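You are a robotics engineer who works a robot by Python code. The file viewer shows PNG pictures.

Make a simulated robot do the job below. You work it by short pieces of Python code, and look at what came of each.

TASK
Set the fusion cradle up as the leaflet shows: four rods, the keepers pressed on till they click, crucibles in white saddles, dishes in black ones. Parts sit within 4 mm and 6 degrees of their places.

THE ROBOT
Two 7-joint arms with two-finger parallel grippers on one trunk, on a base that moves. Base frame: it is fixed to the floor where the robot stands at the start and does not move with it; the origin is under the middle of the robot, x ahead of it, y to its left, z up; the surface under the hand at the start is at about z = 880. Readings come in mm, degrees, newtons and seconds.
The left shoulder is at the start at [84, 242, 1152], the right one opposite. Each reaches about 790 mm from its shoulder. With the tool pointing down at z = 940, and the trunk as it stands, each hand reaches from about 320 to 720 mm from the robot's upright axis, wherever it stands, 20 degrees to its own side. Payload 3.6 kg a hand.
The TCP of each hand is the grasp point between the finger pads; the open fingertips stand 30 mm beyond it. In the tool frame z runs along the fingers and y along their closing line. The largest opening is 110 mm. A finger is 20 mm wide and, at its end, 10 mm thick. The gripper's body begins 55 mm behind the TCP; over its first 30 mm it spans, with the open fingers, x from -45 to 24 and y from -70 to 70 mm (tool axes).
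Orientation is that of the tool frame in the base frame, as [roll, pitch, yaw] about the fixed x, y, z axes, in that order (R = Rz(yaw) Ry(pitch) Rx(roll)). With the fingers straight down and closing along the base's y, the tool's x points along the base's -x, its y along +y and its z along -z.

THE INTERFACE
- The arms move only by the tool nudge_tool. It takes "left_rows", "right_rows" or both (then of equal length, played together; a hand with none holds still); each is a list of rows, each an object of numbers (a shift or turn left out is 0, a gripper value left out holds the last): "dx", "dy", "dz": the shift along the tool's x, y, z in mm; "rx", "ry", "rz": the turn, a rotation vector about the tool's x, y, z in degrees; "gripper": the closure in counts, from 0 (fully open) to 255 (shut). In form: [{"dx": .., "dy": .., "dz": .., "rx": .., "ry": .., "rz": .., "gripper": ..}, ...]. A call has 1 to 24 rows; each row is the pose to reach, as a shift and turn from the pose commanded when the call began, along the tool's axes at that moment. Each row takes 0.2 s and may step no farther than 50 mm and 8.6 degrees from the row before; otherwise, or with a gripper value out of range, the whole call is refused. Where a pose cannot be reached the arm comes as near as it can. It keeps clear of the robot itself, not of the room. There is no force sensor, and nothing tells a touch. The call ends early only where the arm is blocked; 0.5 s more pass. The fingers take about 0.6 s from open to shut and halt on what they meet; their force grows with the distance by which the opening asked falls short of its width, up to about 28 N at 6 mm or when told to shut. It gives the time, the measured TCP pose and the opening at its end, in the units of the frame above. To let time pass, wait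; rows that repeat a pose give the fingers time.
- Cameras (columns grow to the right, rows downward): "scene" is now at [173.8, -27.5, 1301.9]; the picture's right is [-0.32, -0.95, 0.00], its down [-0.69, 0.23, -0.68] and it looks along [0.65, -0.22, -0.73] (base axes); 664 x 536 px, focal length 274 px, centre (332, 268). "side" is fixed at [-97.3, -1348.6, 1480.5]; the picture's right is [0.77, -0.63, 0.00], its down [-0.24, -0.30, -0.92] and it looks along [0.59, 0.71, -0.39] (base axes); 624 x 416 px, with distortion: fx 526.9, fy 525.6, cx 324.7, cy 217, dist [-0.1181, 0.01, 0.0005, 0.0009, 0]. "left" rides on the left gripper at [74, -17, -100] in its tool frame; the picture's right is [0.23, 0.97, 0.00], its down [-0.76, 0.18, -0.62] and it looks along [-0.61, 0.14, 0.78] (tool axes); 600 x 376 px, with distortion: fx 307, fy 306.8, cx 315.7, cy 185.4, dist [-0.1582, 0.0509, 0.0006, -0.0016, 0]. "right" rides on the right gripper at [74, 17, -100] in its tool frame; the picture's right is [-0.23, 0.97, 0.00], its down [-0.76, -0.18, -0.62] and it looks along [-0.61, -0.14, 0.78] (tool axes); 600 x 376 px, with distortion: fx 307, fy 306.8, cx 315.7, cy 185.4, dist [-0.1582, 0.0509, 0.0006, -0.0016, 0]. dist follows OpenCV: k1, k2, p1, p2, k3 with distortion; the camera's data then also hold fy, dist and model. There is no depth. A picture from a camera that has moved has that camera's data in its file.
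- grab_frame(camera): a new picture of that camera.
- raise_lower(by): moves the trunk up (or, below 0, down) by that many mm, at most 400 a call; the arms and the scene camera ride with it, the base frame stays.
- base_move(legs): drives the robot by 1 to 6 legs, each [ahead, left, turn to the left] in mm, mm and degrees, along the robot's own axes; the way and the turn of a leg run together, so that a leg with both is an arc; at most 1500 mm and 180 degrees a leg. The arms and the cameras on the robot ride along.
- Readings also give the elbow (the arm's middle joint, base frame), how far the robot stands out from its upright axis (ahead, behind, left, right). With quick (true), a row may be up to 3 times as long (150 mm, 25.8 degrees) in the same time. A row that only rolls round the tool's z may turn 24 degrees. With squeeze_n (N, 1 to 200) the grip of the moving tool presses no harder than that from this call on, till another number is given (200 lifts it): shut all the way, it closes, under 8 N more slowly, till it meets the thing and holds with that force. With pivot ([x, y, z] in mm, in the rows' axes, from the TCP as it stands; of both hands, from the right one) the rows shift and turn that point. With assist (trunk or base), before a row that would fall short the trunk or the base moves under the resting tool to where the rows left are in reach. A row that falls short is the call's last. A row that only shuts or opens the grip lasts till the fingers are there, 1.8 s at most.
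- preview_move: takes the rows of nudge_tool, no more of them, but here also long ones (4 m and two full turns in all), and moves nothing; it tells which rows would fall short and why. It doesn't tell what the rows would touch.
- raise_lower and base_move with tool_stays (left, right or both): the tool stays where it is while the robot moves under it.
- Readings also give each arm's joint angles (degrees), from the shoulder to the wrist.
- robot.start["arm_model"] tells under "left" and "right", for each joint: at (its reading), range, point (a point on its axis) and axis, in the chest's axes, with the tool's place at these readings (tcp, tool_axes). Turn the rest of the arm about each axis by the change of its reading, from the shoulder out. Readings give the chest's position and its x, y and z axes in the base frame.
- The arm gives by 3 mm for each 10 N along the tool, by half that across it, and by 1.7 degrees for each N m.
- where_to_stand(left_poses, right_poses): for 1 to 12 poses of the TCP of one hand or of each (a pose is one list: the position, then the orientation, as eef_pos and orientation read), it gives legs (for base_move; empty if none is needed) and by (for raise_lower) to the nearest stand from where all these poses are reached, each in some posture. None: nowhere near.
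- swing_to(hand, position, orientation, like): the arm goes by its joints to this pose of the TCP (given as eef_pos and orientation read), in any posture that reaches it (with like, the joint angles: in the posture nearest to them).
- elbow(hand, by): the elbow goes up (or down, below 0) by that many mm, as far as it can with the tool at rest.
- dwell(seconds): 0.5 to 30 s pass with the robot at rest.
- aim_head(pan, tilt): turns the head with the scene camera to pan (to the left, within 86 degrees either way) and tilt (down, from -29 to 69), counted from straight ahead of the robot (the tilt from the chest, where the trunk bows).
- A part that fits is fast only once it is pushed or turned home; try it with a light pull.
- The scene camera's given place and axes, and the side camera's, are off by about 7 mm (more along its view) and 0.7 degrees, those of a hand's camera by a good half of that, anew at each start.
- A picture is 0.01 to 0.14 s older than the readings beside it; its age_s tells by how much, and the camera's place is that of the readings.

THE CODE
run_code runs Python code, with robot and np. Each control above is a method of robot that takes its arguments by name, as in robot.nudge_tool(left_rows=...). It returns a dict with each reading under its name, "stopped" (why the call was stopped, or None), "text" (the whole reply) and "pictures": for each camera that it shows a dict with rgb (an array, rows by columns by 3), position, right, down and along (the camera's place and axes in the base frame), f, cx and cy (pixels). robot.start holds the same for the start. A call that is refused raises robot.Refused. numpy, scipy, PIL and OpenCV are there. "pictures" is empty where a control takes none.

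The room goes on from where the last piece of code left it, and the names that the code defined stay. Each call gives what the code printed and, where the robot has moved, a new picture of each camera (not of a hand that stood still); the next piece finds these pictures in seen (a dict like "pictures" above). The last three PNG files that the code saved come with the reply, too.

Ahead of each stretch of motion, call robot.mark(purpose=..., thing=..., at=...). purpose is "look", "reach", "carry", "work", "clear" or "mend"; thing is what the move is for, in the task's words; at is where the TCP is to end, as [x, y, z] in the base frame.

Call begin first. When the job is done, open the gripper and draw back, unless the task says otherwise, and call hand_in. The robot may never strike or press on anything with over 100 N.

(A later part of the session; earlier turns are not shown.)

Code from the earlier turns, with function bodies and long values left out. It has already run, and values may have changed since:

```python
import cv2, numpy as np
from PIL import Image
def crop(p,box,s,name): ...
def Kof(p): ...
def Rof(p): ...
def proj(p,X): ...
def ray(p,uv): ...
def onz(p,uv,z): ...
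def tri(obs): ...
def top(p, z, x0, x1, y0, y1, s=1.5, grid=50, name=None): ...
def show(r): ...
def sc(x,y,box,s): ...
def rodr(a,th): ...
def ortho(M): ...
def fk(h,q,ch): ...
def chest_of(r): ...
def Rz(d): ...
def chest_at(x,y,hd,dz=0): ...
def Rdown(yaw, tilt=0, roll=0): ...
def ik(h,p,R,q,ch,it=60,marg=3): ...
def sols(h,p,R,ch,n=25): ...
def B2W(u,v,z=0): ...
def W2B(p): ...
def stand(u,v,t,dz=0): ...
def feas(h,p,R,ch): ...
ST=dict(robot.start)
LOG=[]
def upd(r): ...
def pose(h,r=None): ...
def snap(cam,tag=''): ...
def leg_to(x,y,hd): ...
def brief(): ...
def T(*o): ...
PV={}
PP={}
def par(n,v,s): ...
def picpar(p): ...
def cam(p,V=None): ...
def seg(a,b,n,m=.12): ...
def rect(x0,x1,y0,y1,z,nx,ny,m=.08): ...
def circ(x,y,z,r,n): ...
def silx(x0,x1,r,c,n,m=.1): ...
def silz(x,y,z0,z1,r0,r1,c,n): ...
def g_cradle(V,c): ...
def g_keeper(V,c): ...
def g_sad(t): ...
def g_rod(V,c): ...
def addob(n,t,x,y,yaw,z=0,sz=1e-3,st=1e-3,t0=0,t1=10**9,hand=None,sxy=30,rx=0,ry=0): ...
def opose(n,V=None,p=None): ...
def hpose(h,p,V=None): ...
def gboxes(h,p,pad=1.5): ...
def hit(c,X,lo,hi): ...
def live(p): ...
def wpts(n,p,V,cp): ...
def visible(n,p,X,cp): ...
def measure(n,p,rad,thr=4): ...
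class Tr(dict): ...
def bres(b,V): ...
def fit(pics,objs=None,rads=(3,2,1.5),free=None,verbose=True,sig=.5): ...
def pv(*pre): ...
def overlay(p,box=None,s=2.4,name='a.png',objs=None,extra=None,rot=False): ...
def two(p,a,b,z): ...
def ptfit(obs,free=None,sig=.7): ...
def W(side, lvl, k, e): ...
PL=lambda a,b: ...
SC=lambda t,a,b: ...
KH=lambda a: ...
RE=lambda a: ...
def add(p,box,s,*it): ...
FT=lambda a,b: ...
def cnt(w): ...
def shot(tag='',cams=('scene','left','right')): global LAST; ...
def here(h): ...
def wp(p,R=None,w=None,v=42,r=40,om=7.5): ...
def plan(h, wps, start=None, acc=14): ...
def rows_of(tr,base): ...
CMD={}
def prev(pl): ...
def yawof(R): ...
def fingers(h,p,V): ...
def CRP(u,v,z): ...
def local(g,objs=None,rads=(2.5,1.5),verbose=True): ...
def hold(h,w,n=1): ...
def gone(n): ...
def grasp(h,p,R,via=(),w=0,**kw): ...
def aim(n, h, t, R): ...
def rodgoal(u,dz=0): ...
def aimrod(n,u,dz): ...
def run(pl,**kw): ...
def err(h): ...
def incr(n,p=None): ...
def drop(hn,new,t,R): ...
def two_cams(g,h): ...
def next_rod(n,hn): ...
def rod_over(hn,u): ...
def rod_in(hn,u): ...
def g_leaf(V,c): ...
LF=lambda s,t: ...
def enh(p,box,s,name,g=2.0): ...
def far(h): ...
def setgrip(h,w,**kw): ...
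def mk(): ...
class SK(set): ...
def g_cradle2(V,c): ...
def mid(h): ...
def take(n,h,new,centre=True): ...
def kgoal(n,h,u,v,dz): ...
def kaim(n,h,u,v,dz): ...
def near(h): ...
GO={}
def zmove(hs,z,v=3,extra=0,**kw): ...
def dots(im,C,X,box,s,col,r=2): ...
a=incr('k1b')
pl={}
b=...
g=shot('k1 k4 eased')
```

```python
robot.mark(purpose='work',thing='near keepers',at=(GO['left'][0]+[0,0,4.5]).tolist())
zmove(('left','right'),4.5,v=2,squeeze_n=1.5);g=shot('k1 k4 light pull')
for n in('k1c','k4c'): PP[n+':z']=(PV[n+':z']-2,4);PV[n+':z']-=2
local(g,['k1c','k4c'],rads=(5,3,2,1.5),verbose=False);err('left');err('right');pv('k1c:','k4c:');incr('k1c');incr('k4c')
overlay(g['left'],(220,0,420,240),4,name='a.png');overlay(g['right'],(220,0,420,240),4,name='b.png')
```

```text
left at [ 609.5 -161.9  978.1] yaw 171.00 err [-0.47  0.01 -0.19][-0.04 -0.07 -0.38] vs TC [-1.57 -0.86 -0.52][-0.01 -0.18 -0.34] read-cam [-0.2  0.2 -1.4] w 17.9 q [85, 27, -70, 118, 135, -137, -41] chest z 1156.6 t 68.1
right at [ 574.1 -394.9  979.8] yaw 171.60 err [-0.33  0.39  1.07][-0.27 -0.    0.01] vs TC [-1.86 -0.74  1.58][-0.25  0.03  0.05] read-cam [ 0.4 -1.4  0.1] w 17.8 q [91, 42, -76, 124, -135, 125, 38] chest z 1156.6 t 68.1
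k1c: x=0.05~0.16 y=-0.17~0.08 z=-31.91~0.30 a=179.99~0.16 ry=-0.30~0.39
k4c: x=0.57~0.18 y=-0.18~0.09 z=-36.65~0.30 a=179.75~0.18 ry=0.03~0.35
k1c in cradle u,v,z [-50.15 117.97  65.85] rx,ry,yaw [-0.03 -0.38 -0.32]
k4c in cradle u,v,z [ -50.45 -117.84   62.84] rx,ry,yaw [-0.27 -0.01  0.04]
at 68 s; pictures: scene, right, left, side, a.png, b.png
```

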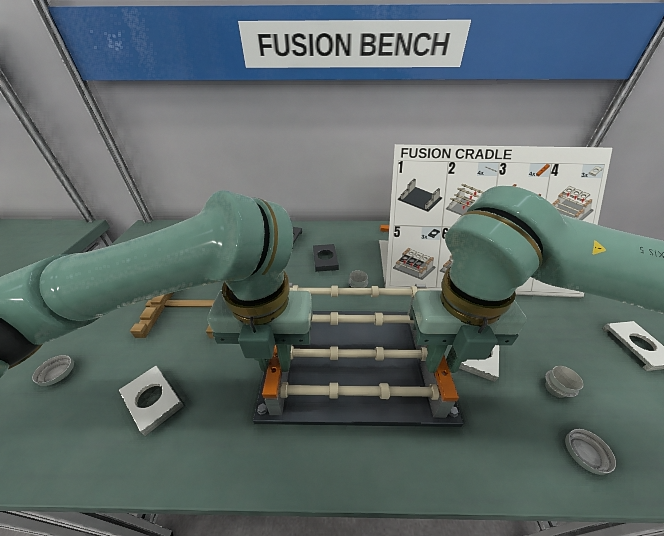

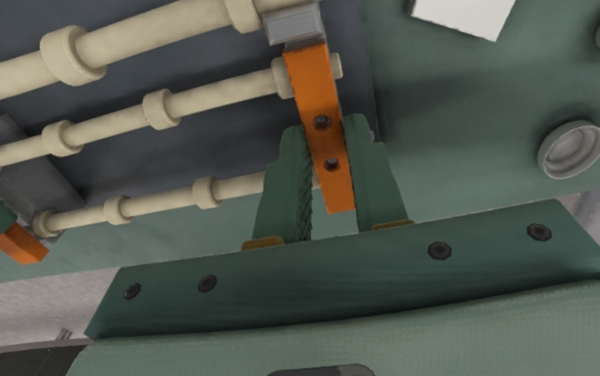

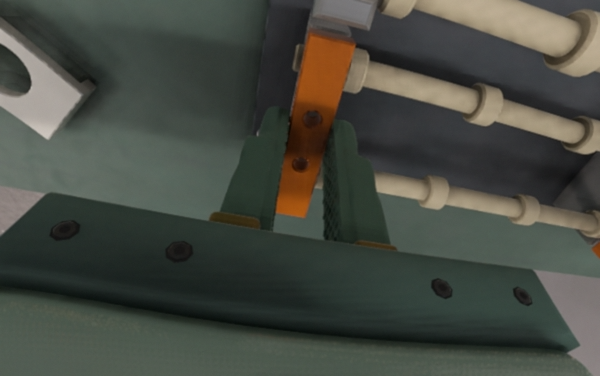

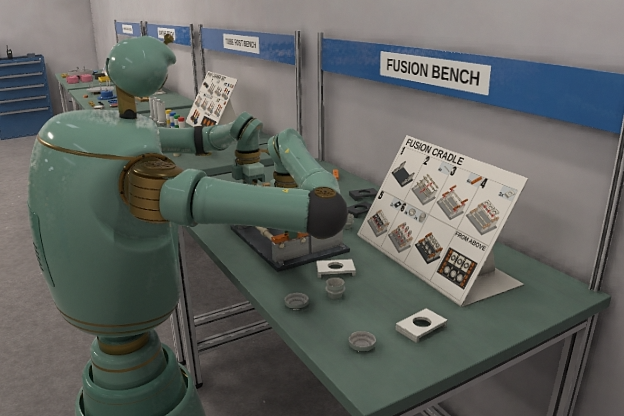

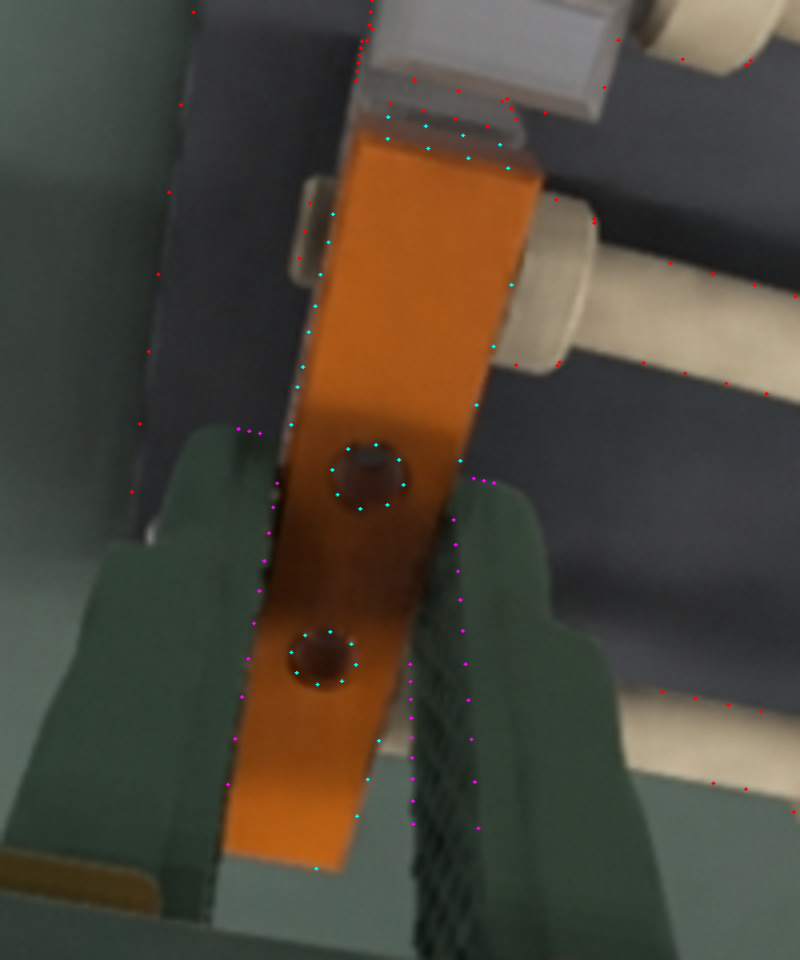

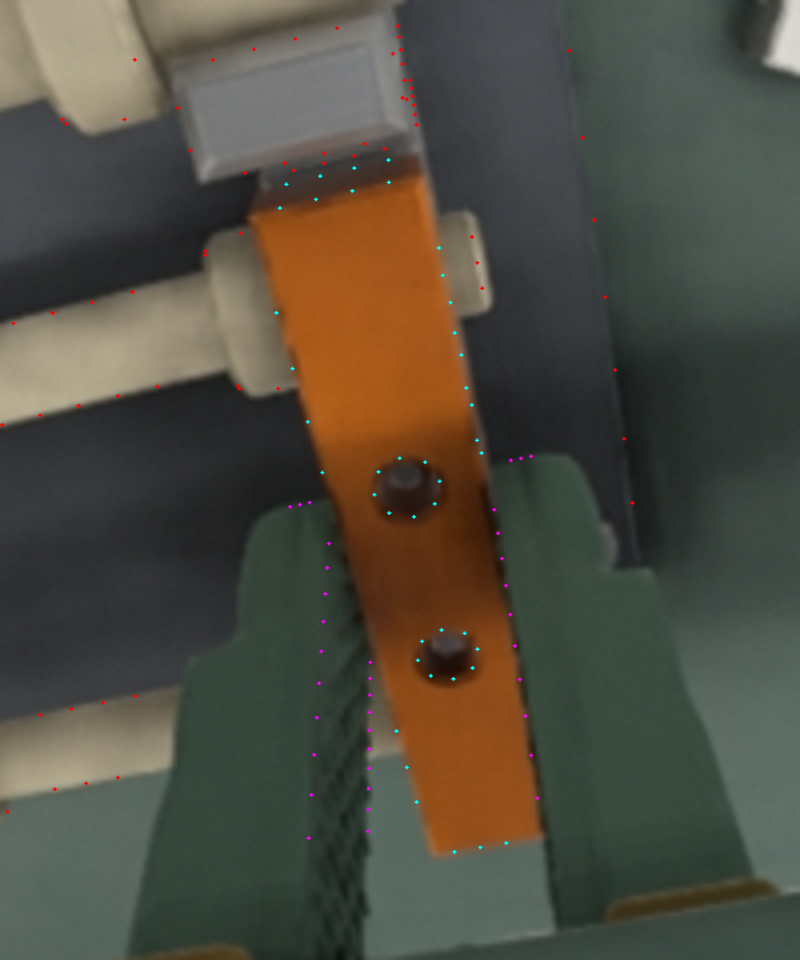

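```python
def rectify(p,z,u0,u1,v0,v1,s,gain=2.2):
    us=np.arange(u1,u0,-1/s);vs=np.arange(v1,v0,-1/s);Vv,U=np.meshgrid(vs,us);t,R=opose('cr')
    X=np.stack([U,Vv,np.full_like(U,z)],-1)@R.T+t;uv=proj(cam(p),X).astype(np.float32)
    im=cv2.remap(p['rgb'],uv[...,0],uv[...,1],cv2.INTER_CUBIC).astype(float)
    return np.clip(im*gain,0,255).astype(np.uint8)
def strip(h,v,u=-50,z=71.3,first=63,name='a.png',s=9):
    ims=[]
    for p in LOG[first:]:
        if p['cam']==h and 'clear' not in p['tag']:
            im=rectify(p,z,u-22,u+50,v-10,v+10,s)
            for a in(-12,12): cv2.drawMarker(im,(10*s,int((50-a)*s)),(0,255,255),0,10,1)
            cv2.line(im,(0,4*s),(20,4*s),(0,255,255),1)
            cv2.putText(im,p['tag'].replace('k1 k4 ',''),(2,im.shape[0]-8),0,.55,(255,255,255),1);ims.append(im)
    Image.fromarray(np.hstack(ims)).save(name)
strip('left',118,name='a.png');strip('right',-118,name='b.png')
```

```text
at 68 s; pictures: a.png, b.png
```

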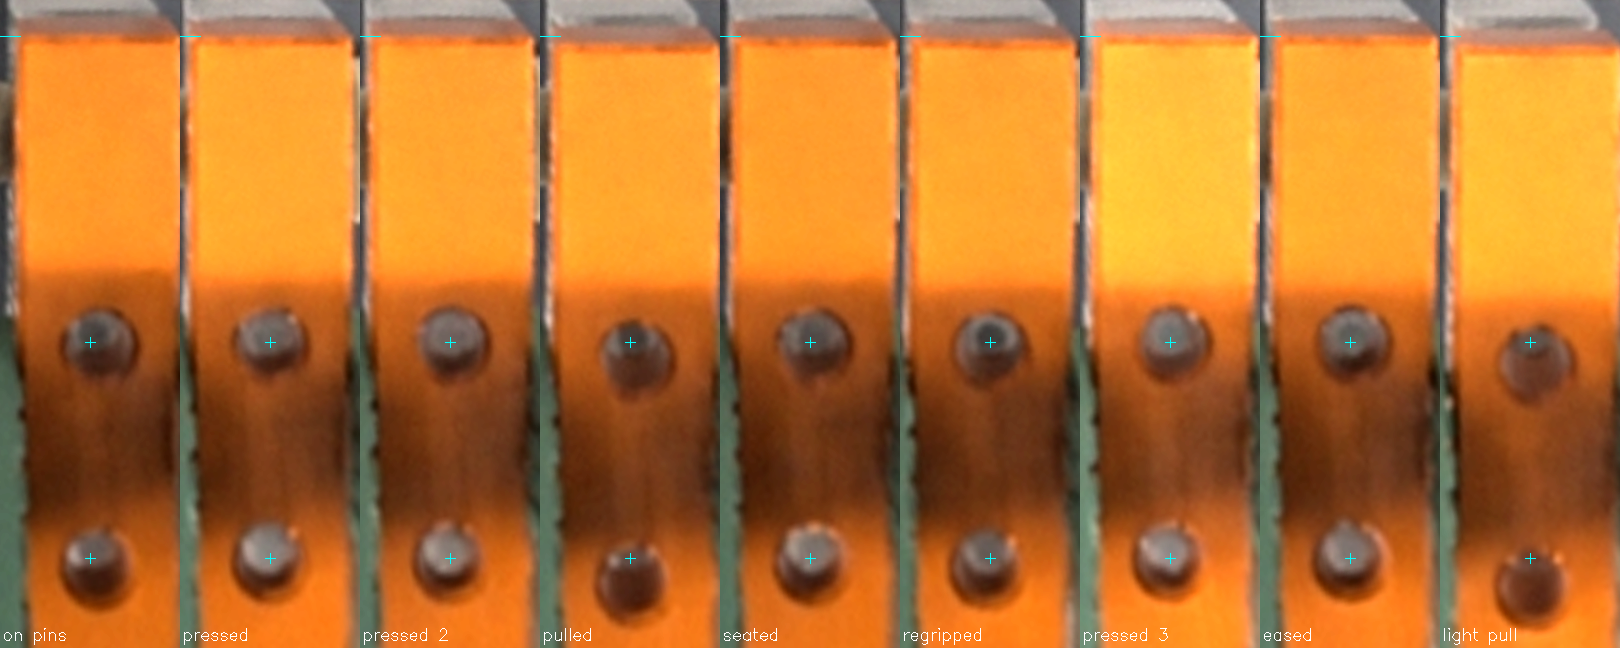

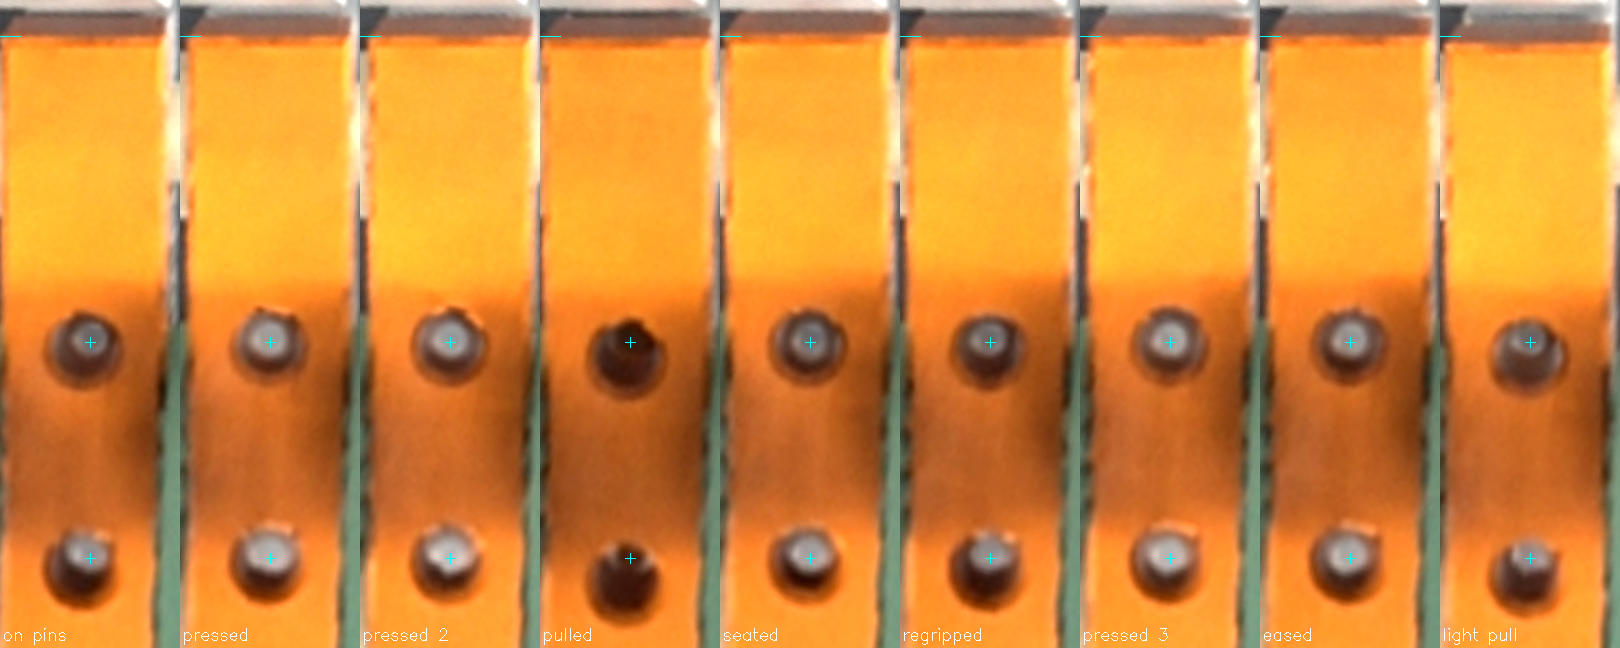

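```python
robot.mark(purpose='mend',thing='near keepers',at=(GO['left'][0]+[0,0,28]).tolist())
pl={}
for h,zs in(('left',(7,12,19,25,28)),('right',(5.5,6.5,7.5,8.5,9.5))):
    b=CMD[h];pl[h]=([(GO[h][0]+[0,0,z],b[1],255) for z in zs],b)
run(pl);g=shot('k1 k4 lifted on')
local(g,['k1c'],rads=(3,2,1.5),verbose=False);err('left');err('right');pv('k1c:','k4c:');incr('k1c');incr('k4c')
overlay(g['left'],(220,0,420,240),4,name='a.png');overlay(g['right'],(220,0,420,240),4,name='b.png');strip('right',-118,first=78,name='c.png')
```

```text
left at [ 610.1 -161.6 1000. ] yaw 171.04 err [ 0.16  0.38 -1.79][-0.05 -0.11 -0.35] vs TC [-0.97 -0.5  -2.11][-0.01 -0.21 -0.3 ] read-cam [0.3 0.5 0.5] w 17.9 q [89, 27, -71, 117, 139, -137, -41] chest z 1156.6 t 69.4
right at [ 574.9 -395.4  984.5] yaw 171.57 err [ 0.48 -0.08  0.81][-0.25 -0.1  -0.03] vs TC [-1.05 -1.21  1.31][-0.24 -0.07  0.01] read-cam [ 0.5 -0.2 -0.4] w 17.7 q [92, 42, -76, 124, -135, 125, 37] chest z 1156.6 t 69.4
k1c: x=0.12~0.16 y=-0.33~0.07 z=-32.35~0.29 a=180.23~0.16 ry=-0.07~0.37
k4c: x=0.57~0.18 y=-0.18~0.09 z=-36.65~0.30 a=179.75~0.18 ry=0.03~0.35
k1c in cradle u,v,z [-49.62 118.6   87.32] rx,ry,yaw [-0.03 -0.18 -0.04]
k4c in cradle u,v,z [ -49.52 -118.15   67.57] rx,ry,yaw [-0.24 -0.11  0.  ]
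at 69 s; pictures: scene, right, left, side, a.png, b.png, c.png
```

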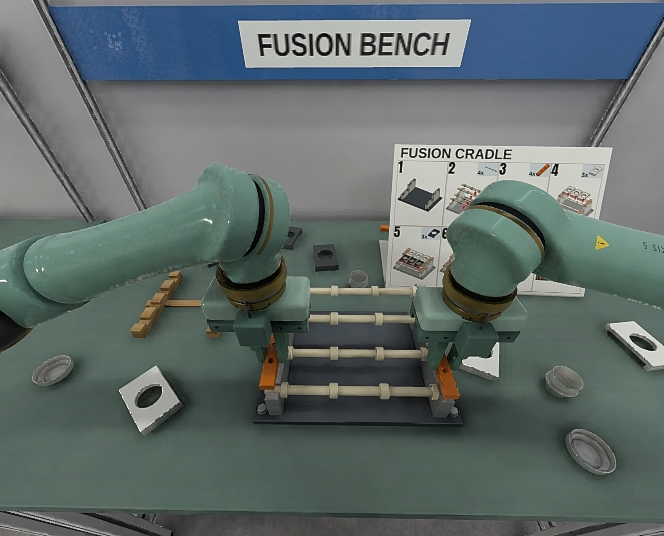

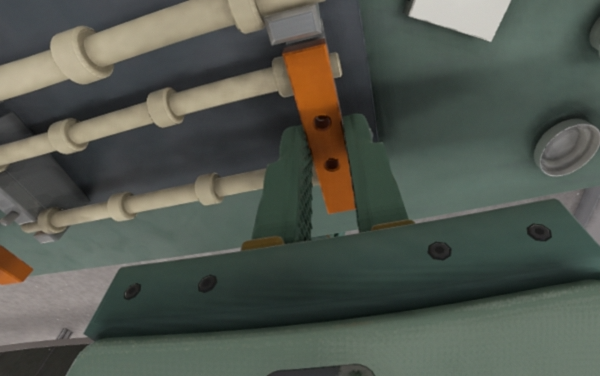

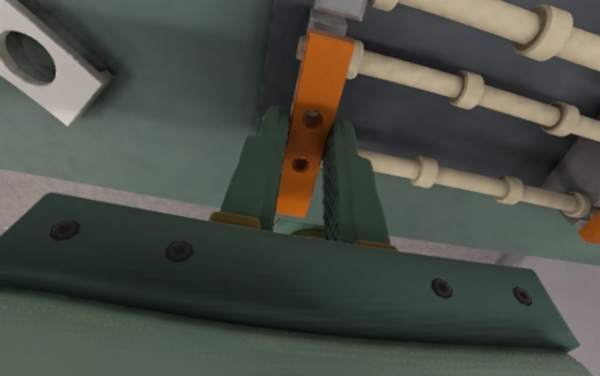

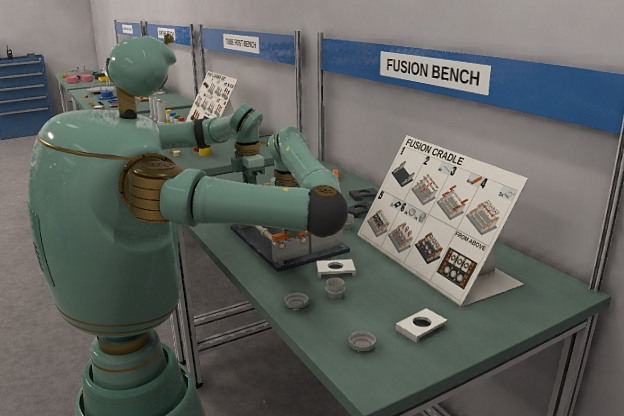

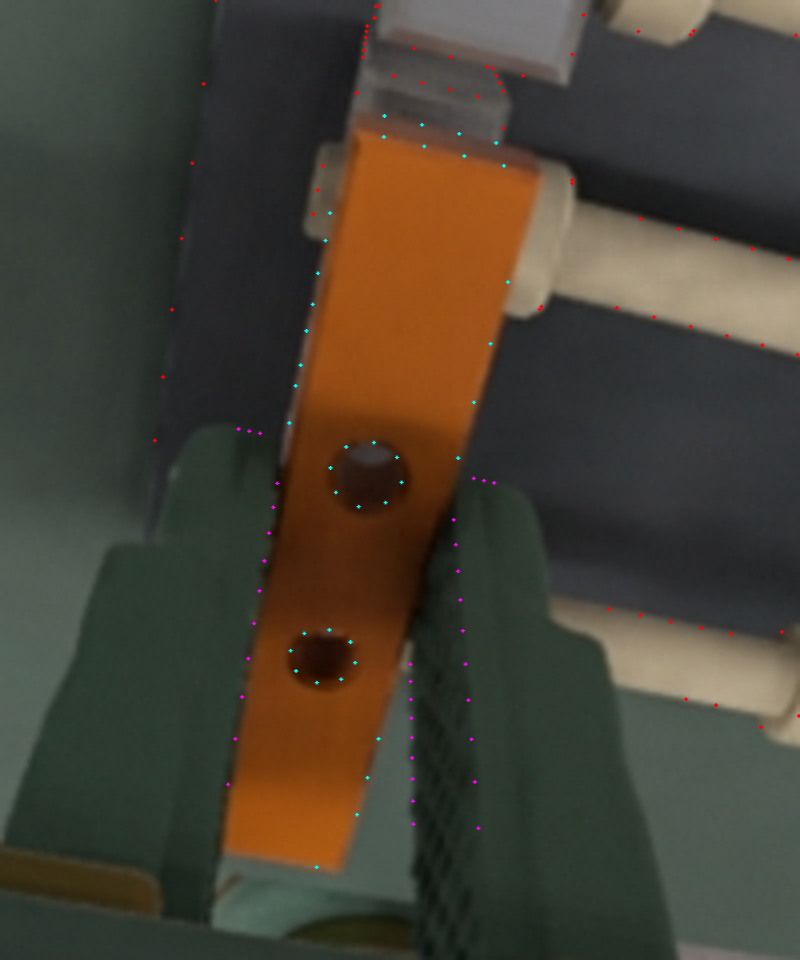

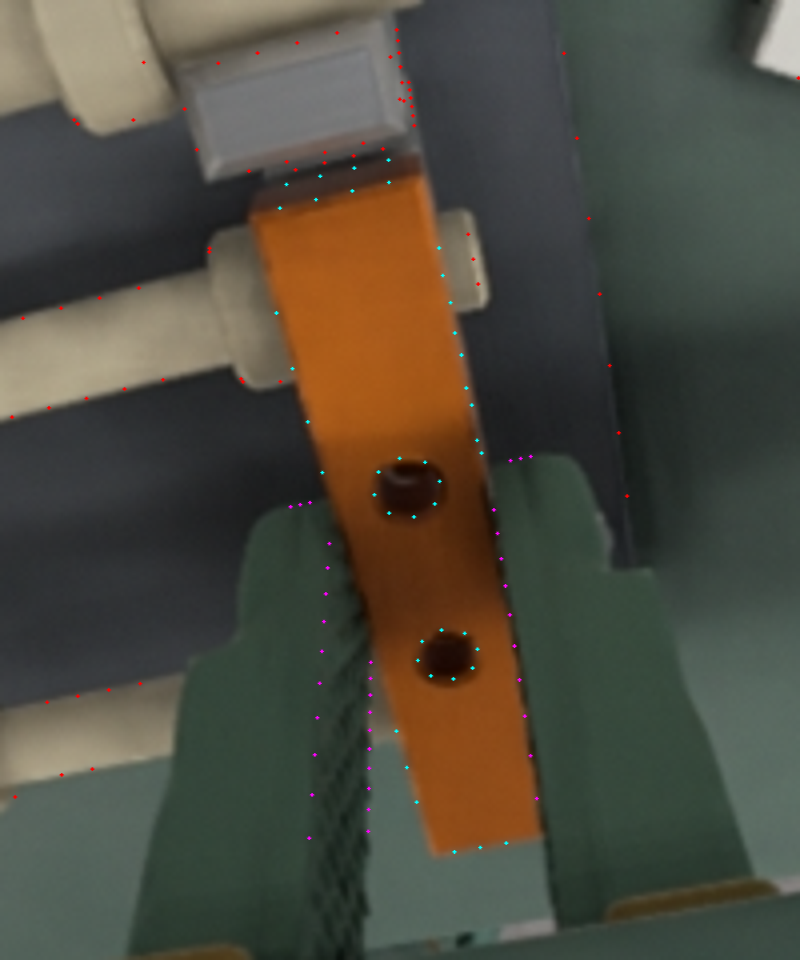

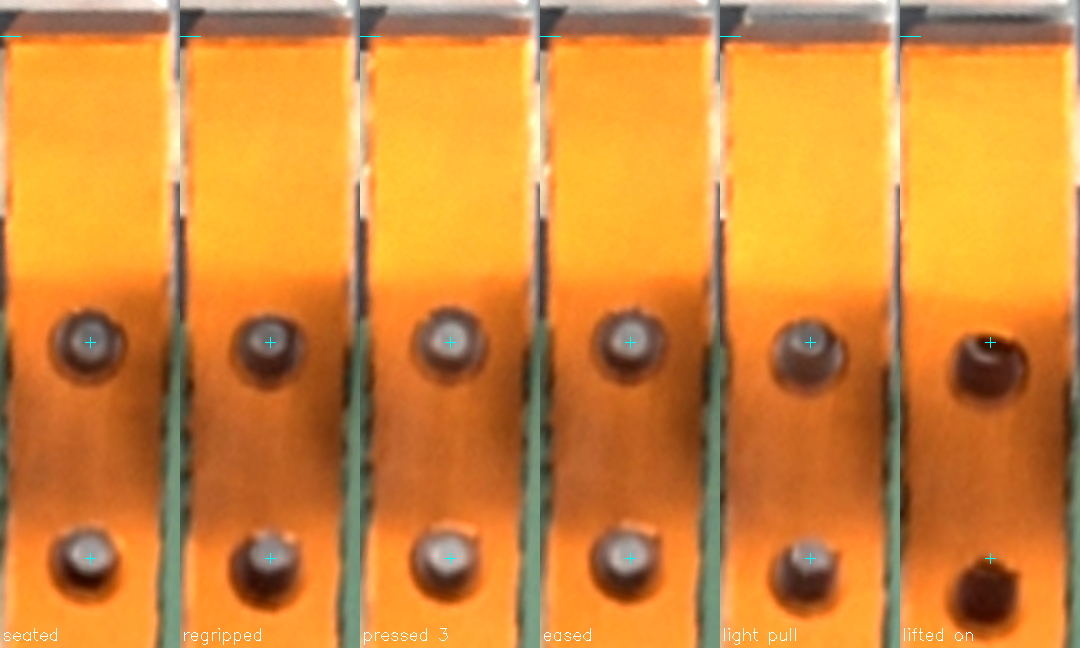

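```python
robot.mark(purpose='work',thing='left near keeper',at=GO['left'][0].tolist())
h='left';b=CMD[h];G=GO[h][0]+[0,0,.9]
run({h:([(G+[0,0,z],b[1],255) for z in(24,19,14,10,6,2,-2,-5.5,-9)],b)},squeeze_n=200)
g=shot('k1 k4 pressed 4');local(two_cams(g,h),['k1c'],rads=(3,2,1.5),verbose=False);err(h);pv('k1c:');l,e=incr('k1c')
robot.mark(purpose='mend',thing='right near keeper',at=(GO['right'][0]+[0,0,5.5]).tolist())
h='right';b=CMD[h];G=GO[h][0]
run({h:([(G+[0,0,z],b[1],255) for z in(15,23,29,30,25,19,14,10,7,5)],b)})
g=shot('k1 k4 reset');local(two_cams(g,h),['k4c'],rads=(3,2,1.5),verbose=False);err(h);pv('k4c:');l2,e=incr('k4c')
assert l[2]<62.3 and l2[2]<65
robot.mark(purpose='clear',thing='near keepers',at=(GO['left'][0]+[0,0,.5]).tolist())
bl_,br_=CMD['left'],CMD['right']
run({'left':([(GO['left'][0]+[0,0,z],bl_[1],255) for z in(-5,-1.5)],bl_)})
run({h:([(CMD[h][0],CMD[h][1],cnt(30))],CMD[h]) for h in('left','right')},squeeze_n=200)
gone('k1c');gone('k4c');g=shot('k1 k4 let go')
for m,v in(('KL',118),('KR',-118)):
    t=CRP(-50,v,62);addob(m,'kp',t[0],t[1],PV['cr:a'],z=62,sz=2,st=1,sxy=1,t0=g['scene']['id']);par(m+':rx',0,1e-3)
local(g,['KL','KR'],rads=(3,2,1.5),verbose=False);err('left');err('right');incr('KL');incr('KR')
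strip('left',118,first=78,name='a.png');strip('right',-118,first=78,name='b.png')
```

```text
left at [ 609.8 -161.8  974.4] yaw 171.07 err [-0.19  0.14  8.68][-0.15 -0.28 -0.32] vs TC [-1.26 -0.72  8.35][-0.12 -0.39 -0.27] read-cam [-0.2  0.1 -2. ] w 16.9 q [84, 27, -70, 118, 134, -137, -41] chest z 1155.8 t 71.4
k1c: x=-0.06~0.18 y=-0.26~0.08 z=-31.87~0.31 a=179.95~0.16 ry=-0.33~0.44
k1c in cradle u,v,z [-49.65 118.18  62.16] rx,ry,yaw [-0.11 -0.64 -0.3 ]
right at [ 573.3 -394.5  980.7] yaw 171.57 err [-1.14  0.78  1.5 ][-0.3  -0.08 -0.03] vs TC [-2.67 -0.35  2.  ][-0.28 -0.05  0.01] read-cam [ 0.5 -0.2 -0.3] w 17.8 q [91, 42, -76, 124, -135, 125, 38] chest z 1155.5 t 74.4
k4c: x=-0.09~0.19 y=-0.14~0.09 z=-35.62~0.33 a=179.84~0.19 ry=-0.28~0.37
k4c in cradle u,v,z [ -50.6  -117.62   64.79] rx,ry,yaw [-0.28 -0.4   0.09]
left at [ 609.9 -161.6  971.8] yaw 171.06 err [-0.09  0.33 -0.51][-0.13  0.1  -0.32] vs TC [-1.18 -0.53 -0.83][-0.09  0.   -0.28] read-cam [ 0.9 -1.3 -0.4] w 29.9 q [84, 27, -70, 118, 134, -137, -42] chest z 1155.3 t 75.5
right at [ 574.8 -394.5  979.7] yaw 171.61 err [0.36 0.78 0.45][-0.23  0.06  0.01] vs TC [-1.17 -0.35  0.95][-0.21  0.09  0.05] read-cam [ 1.1 -0.1  0. ] w 29.7 q [91, 42, -76, 124, -135, 125, 38] chest z 1155.3 t 75.5
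KL in cradle u,v,z [-49.69 118.    61.44] rx,ry,yaw [-0.    0.4  -0.38]
KR in cradle u,v,z [ -49.86 -117.82   62.09] rx,ry,yaw [-0.    0.11 -0.06]
at 76 s; pictures: scene, right, left, side, a.png, b.png
```

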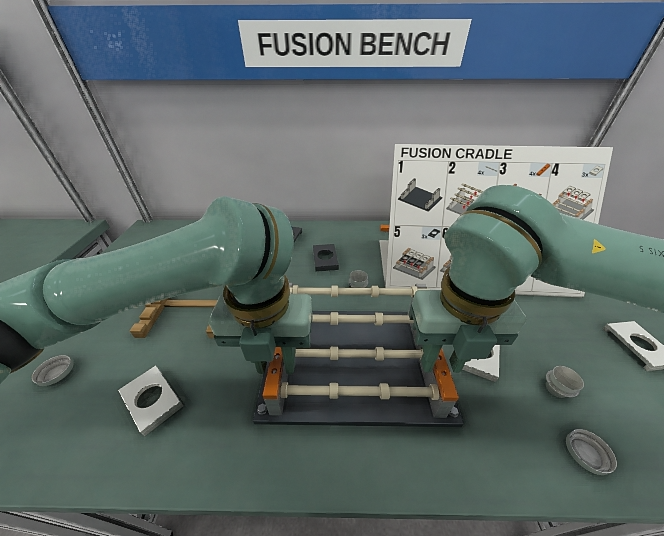

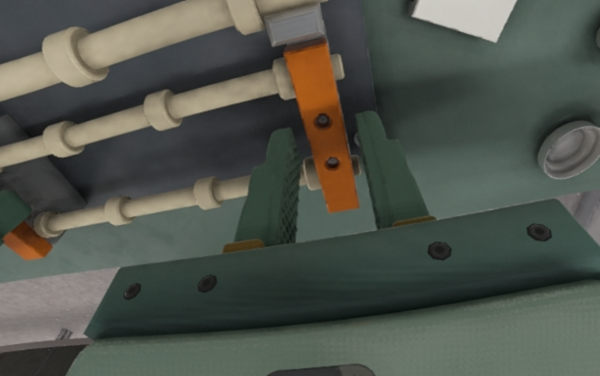

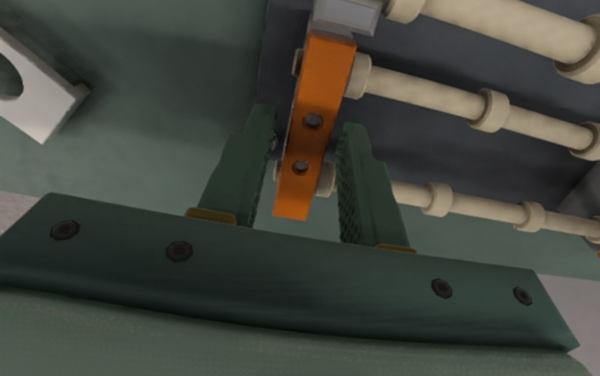

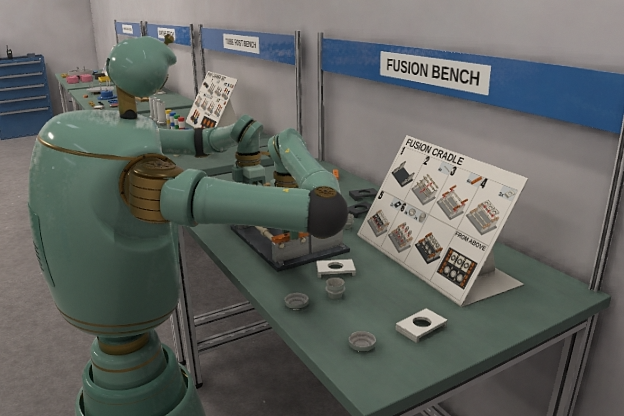

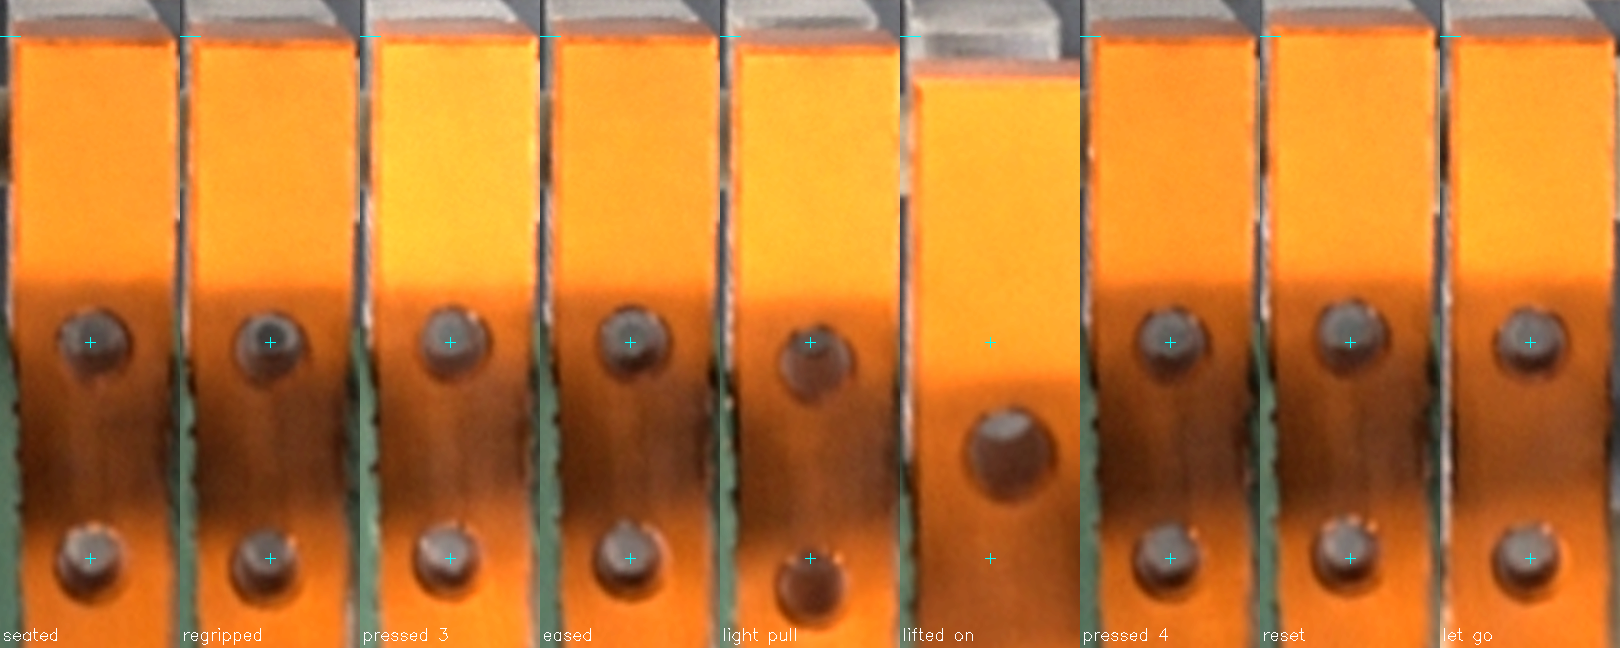

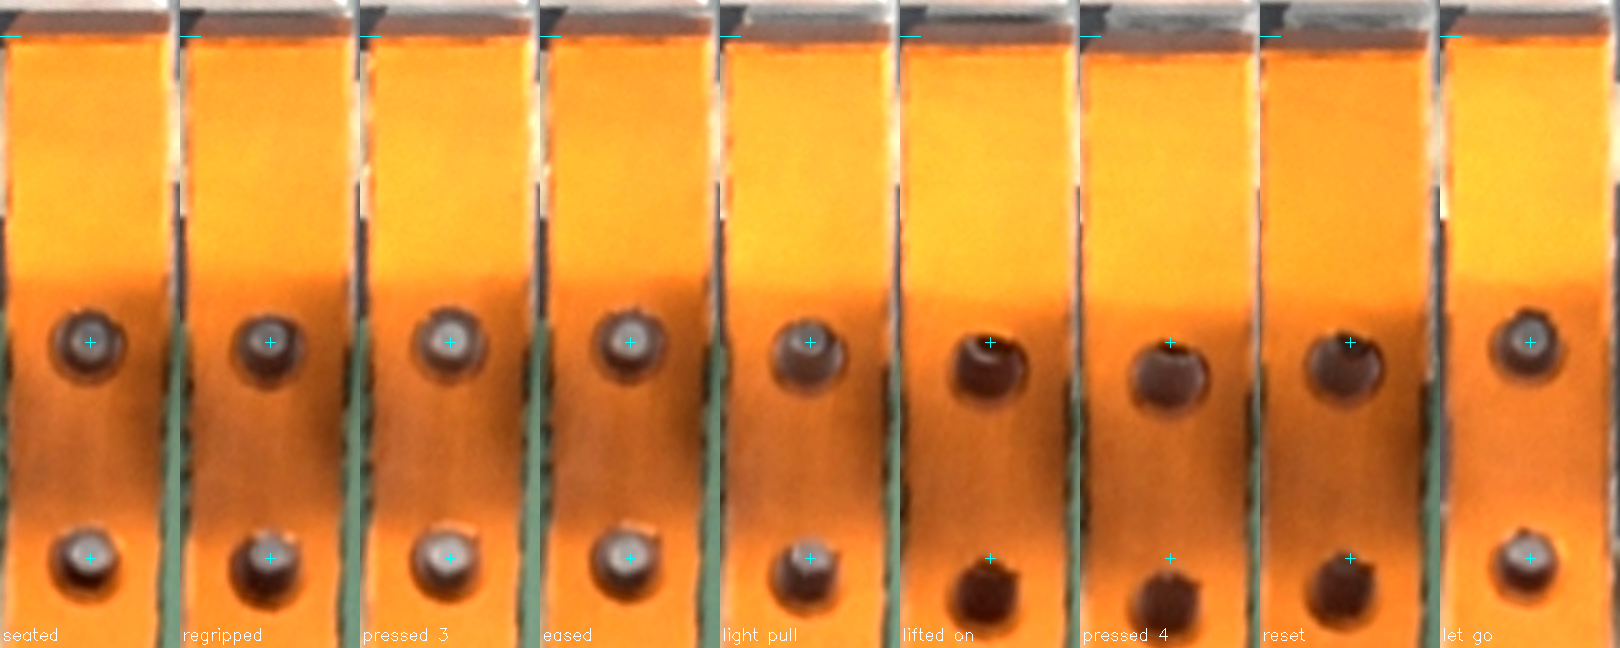

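```python
h='left';b=CMD[h];up=b[0]+[0,0,2.5]
robot.mark(purpose='work',thing='left near keeper',at=(up+[0,0,5]).tolist())
run({h:([(up,b[1],cnt(24)),(up,b[1],255)],b)},squeeze_n=1.5);print(ST['left_width'],ST['time'])
g=shot('k1 k4 weak grip');local(two_cams(g,h),['KL'],rads=(2,1.5),verbose=False);err(h);incr('KL')
b=CMD[h]
if ST['left_width']<18.4:
    run({h:([(up+[0,0,z],b[1],255) for z in(1.5,3,5)],b)})
    g=shot('k1 k4 weak pull');PP['KL:z']=(63,4);local(two_cams(g,h),['KL'],rads=(5,3,2,1.5),verbose=False);err(h);incr('KL')
strip('left',118,first=99,name='a.png')
```

```text
17.6 77.4
left at [ 610.3 -161.9  975.3] yaw 171.10 err [0.37 0.08 0.54][-0.21 -0.27 -0.29] vs TC [-0.71 -0.79  0.21][-0.18 -0.37 -0.24] read-cam [ 0.9 -0.2  1.4] w 17.6 q [84, 27, -70, 118, 134, -137, -42] chest z 1155.4 t 77.4
KL in cradle u,v,z [-49.41 117.59  62.57] rx,ry,yaw [-0.   -0.17 -1.18]
left at [ 610.6 -162.   979.6] yaw 171.06 err [ 0.62 -0.05 -0.21][-0.17 -0.33 -0.32] vs TC [-0.48 -0.92 -0.54][-0.14 -0.43 -0.28] read-cam [-0.3  0.4  1. ] w 17.5 q [85, 27, -70, 118, 135, -137, -41] chest z 1155.4 t 78.2
KL in cradle u,v,z [-48.95 117.93  67.08] rx,ry,yaw [ 0.   -0.1  -0.41]
at 78 s; pictures: scene, left, side, a.png
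```

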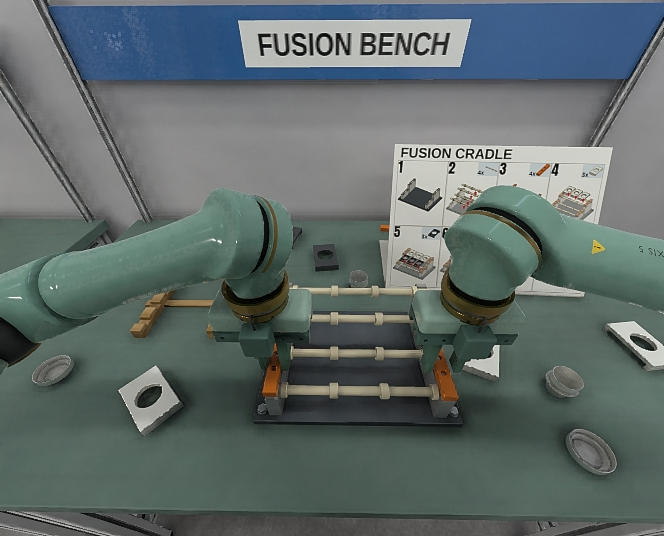

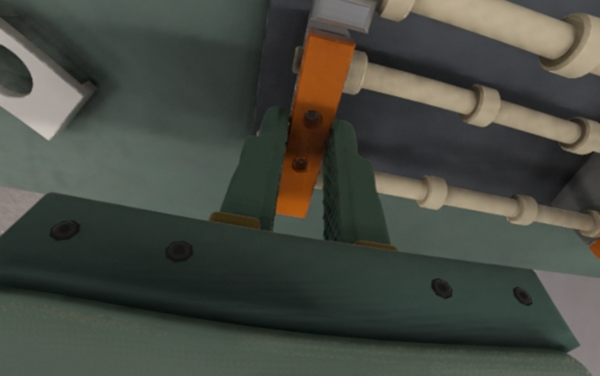

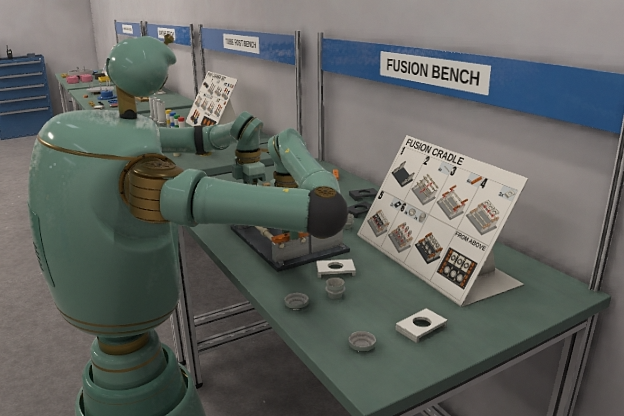

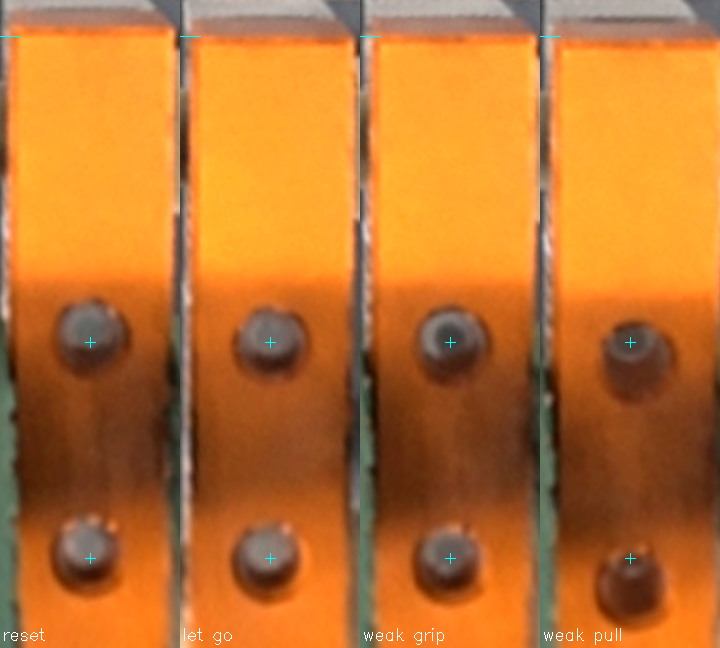

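```python
h='right';b=CMD[h];R=b[1];e=here(h)[0]-b[0];c=CRP(-50,-118,71.4+30.2)-[0,.3,.6]
print(c,b[0])
robot.mark(purpose='work',thing='right near keeper',at=c.tolist())
z=lambda d:c+[0,0,d]
run({h:([(z(2),R,cnt(30)),(z(6),R,cnt(30)),(z(6),R,cnt(28)),(z(6),R,255),(z(3),R,255),(z(0),R,255),(z(-4),R,255),(z(-8),R,255),(z(-12),R,255),(z(-15),R,255)],b)},squeeze_n=200)
g=shot('k1 k4 top press');local(two_cams(g,h),['KR'],rads=(2,1.5),verbose=False);err(h);incr('KR')
overlay(g['right'],(220,0,420,240),4,name='b.png')
b=CMD[h];run({h:([(z(-9),R,255),(z(-3),R,255),(z(3),R,255),(z(4),R,255),(z(4),R,cnt(28))],b)})
g=shot('k1 k4 top let go');local(two_cams(g,h),['KR'],rads=(2,1.5),verbose=False);err(h);incr('KR')
strip('right',-118,first=102,name='a.png')
```

```text
[ 574.0004823  -395.36179425  981.32779048] [ 574.44986771 -395.30847539  979.23746771]
right at [ 575.2 -394.8  983.9] yaw 171.54 err [ 1.2   0.52 17.59][-0.17 -0.35 -0.05] vs TC [-0.33 -0.61 18.09][-0.15 -0.32 -0.01] read-cam [1.3 1.  0.4] w 0.0 q [92, 42, -76, 123, -135, 125, 37] chest z 1156.7 t 81.0
KR in cradle u,v,z [ -49.6  -117.76   61.43] rx,ry,yaw [ 0.   -0.41 -0.28]
right at [ 574.8 -394.9  985.8] yaw 171.56 err [0.81 0.48 0.49][-0.25 -0.01 -0.03] vs TC [-0.71 -0.66  1.  ][-0.23  0.02  0.01] read-cam [ 0.4  0.1 -0.2] w 27.8 q [92, 42, -76, 124, -134, 125, 37] chest z 1155.5 t 82.3
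KR in cradle u,v,z [ -49.61 -117.96   60.94] rx,ry,yaw [ 0.   -0.17  0.05]
at 82 s; pictures: scene, right, side, b.png, a.png
```

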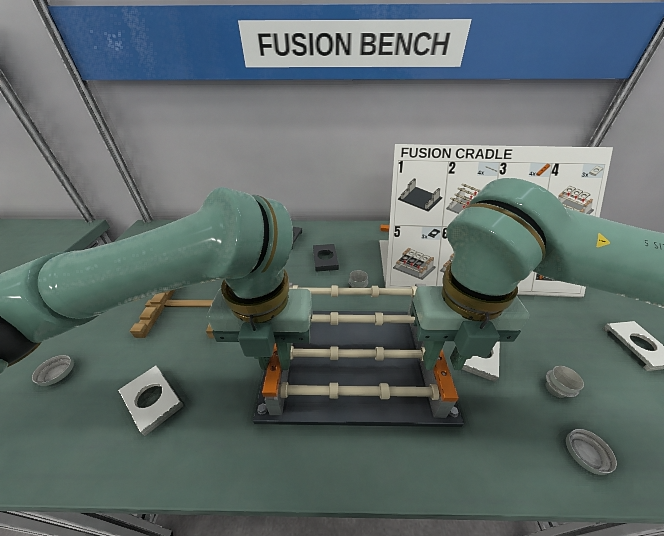

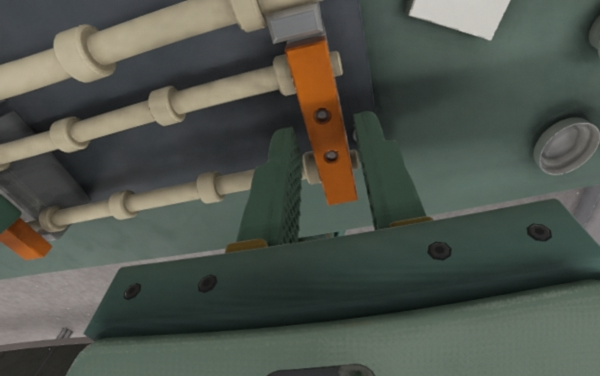

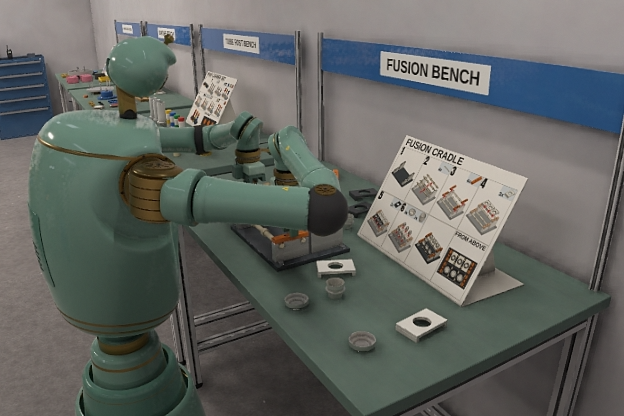

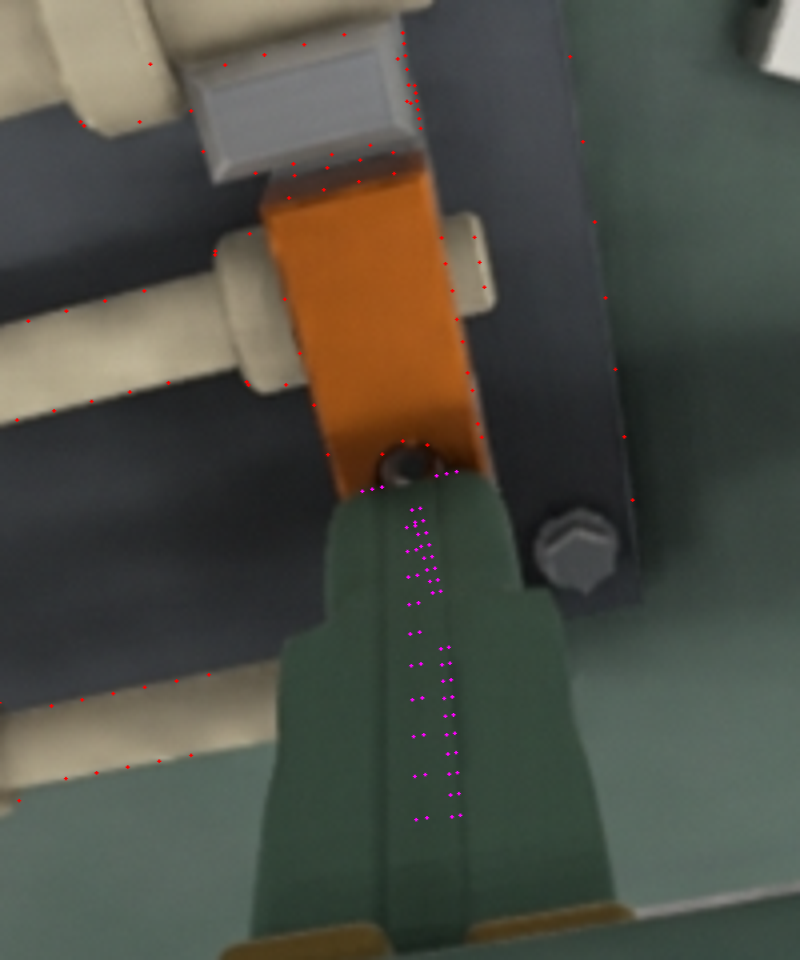

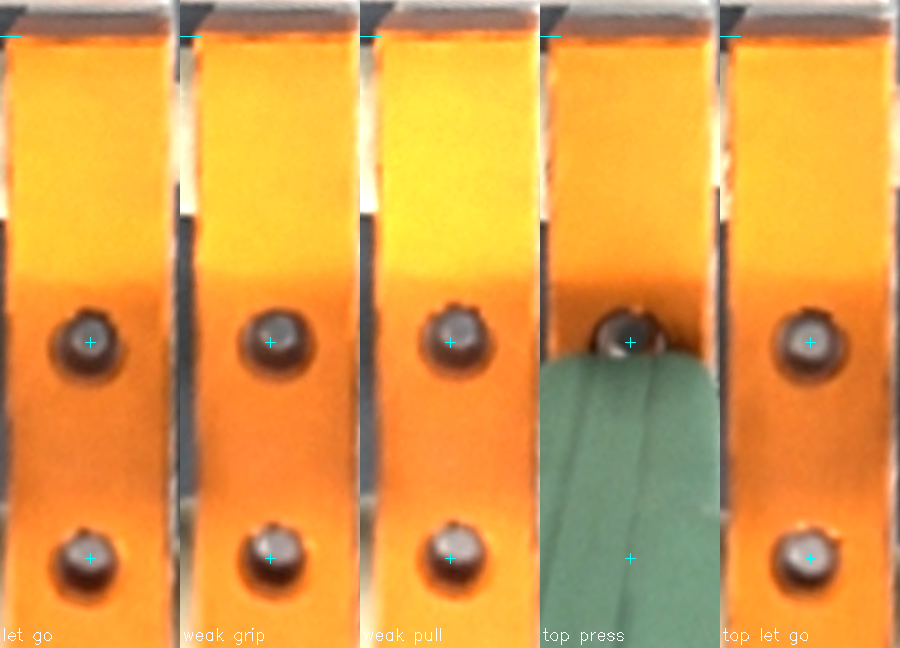

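```python
h='right';b=CMD[h];R=b[1];gp=np.r_[b[0][:2]+[-.3,-.2],b[0][2]-9.5]
robot.mark(purpose='work',thing='right near keeper',at=(gp+[0,0,4]).tolist())
run({h:([(gp+[0,0,4],R,cnt(25)),(gp,R,cnt(23))],b)})
run({h:([(gp,R,255)],CMD[h])},squeeze_n=1)
PP['KR:z']=(62,4)
g=shot('k1 k4 grip 1N');local(two_cams(g,h),['KR'],rads=(2,1.5),verbose=False);err(h);incr('KR')
for dz in(1.7,4):
    run({h:([(gp+[0,0,dz-1],R,255),(gp+[0,0,dz],R,255)],CMD[h])})
    g=shot('k1 k4 pull %.1f'%dz);local(two_cams(g,h),['KR'],rads=(3,2,1.5),verbose=False);err(h);l,e=incr('KR')
    if l[2]>62.5: break
strip('right',-118,first=111,name='a.png')
```

```text
right at [ 574.8 -395.   974.6] yaw 171.48 err [ 1.06  0.59 -1.27][-0.22 -0.09 -0.11] vs TC [-0.47 -0.54 -0.77][-0.2  -0.06 -0.07] read-cam [ 1.1 -0.1 -0.6] w 17.7 q [90, 42, -76, 124, -137, 126, 37] chest z 1155.9 t 83.9
KR in cradle u,v,z [ -49.13 -117.7    59.51] rx,ry,yaw [0.   0.23 0.1 ]
right at [ 574.4 -395.   977.4] yaw 171.57 err [ 0.74  0.52 -0.08][-0.19  0.08 -0.03] vs TC [-0.79 -0.61  0.42][-0.18  0.11  0.01] read-cam [ 0.4  0.6 -0.2] w 18.0 q [90, 42, -75, 124, -136, 126, 37] chest z 1155.9 t 84.8
KR in cradle u,v,z [ -48.93 -117.6    59.76] rx,ry,yaw [-0.   -0.41 -0.22]
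right at [ 574.3 -395.   979.4] yaw 171.58 err [ 0.62  0.59 -0.44][-0.23  0.04 -0.01] vs TC [-0.91 -0.54  0.06][-0.21  0.07  0.03] read-cam [ 1.6 -0.4 -0.8] w 17.9 q [90, 42, -75, 124, -136, 126, 37] chest z 1155.9 t 85.9
KR in cradle u,v,z [ -49.42 -117.75   62.47] rx,ry,yaw [ 0.   -0.24 -0.07]
at 86 s; pictures: scene, right, side, a.png
```

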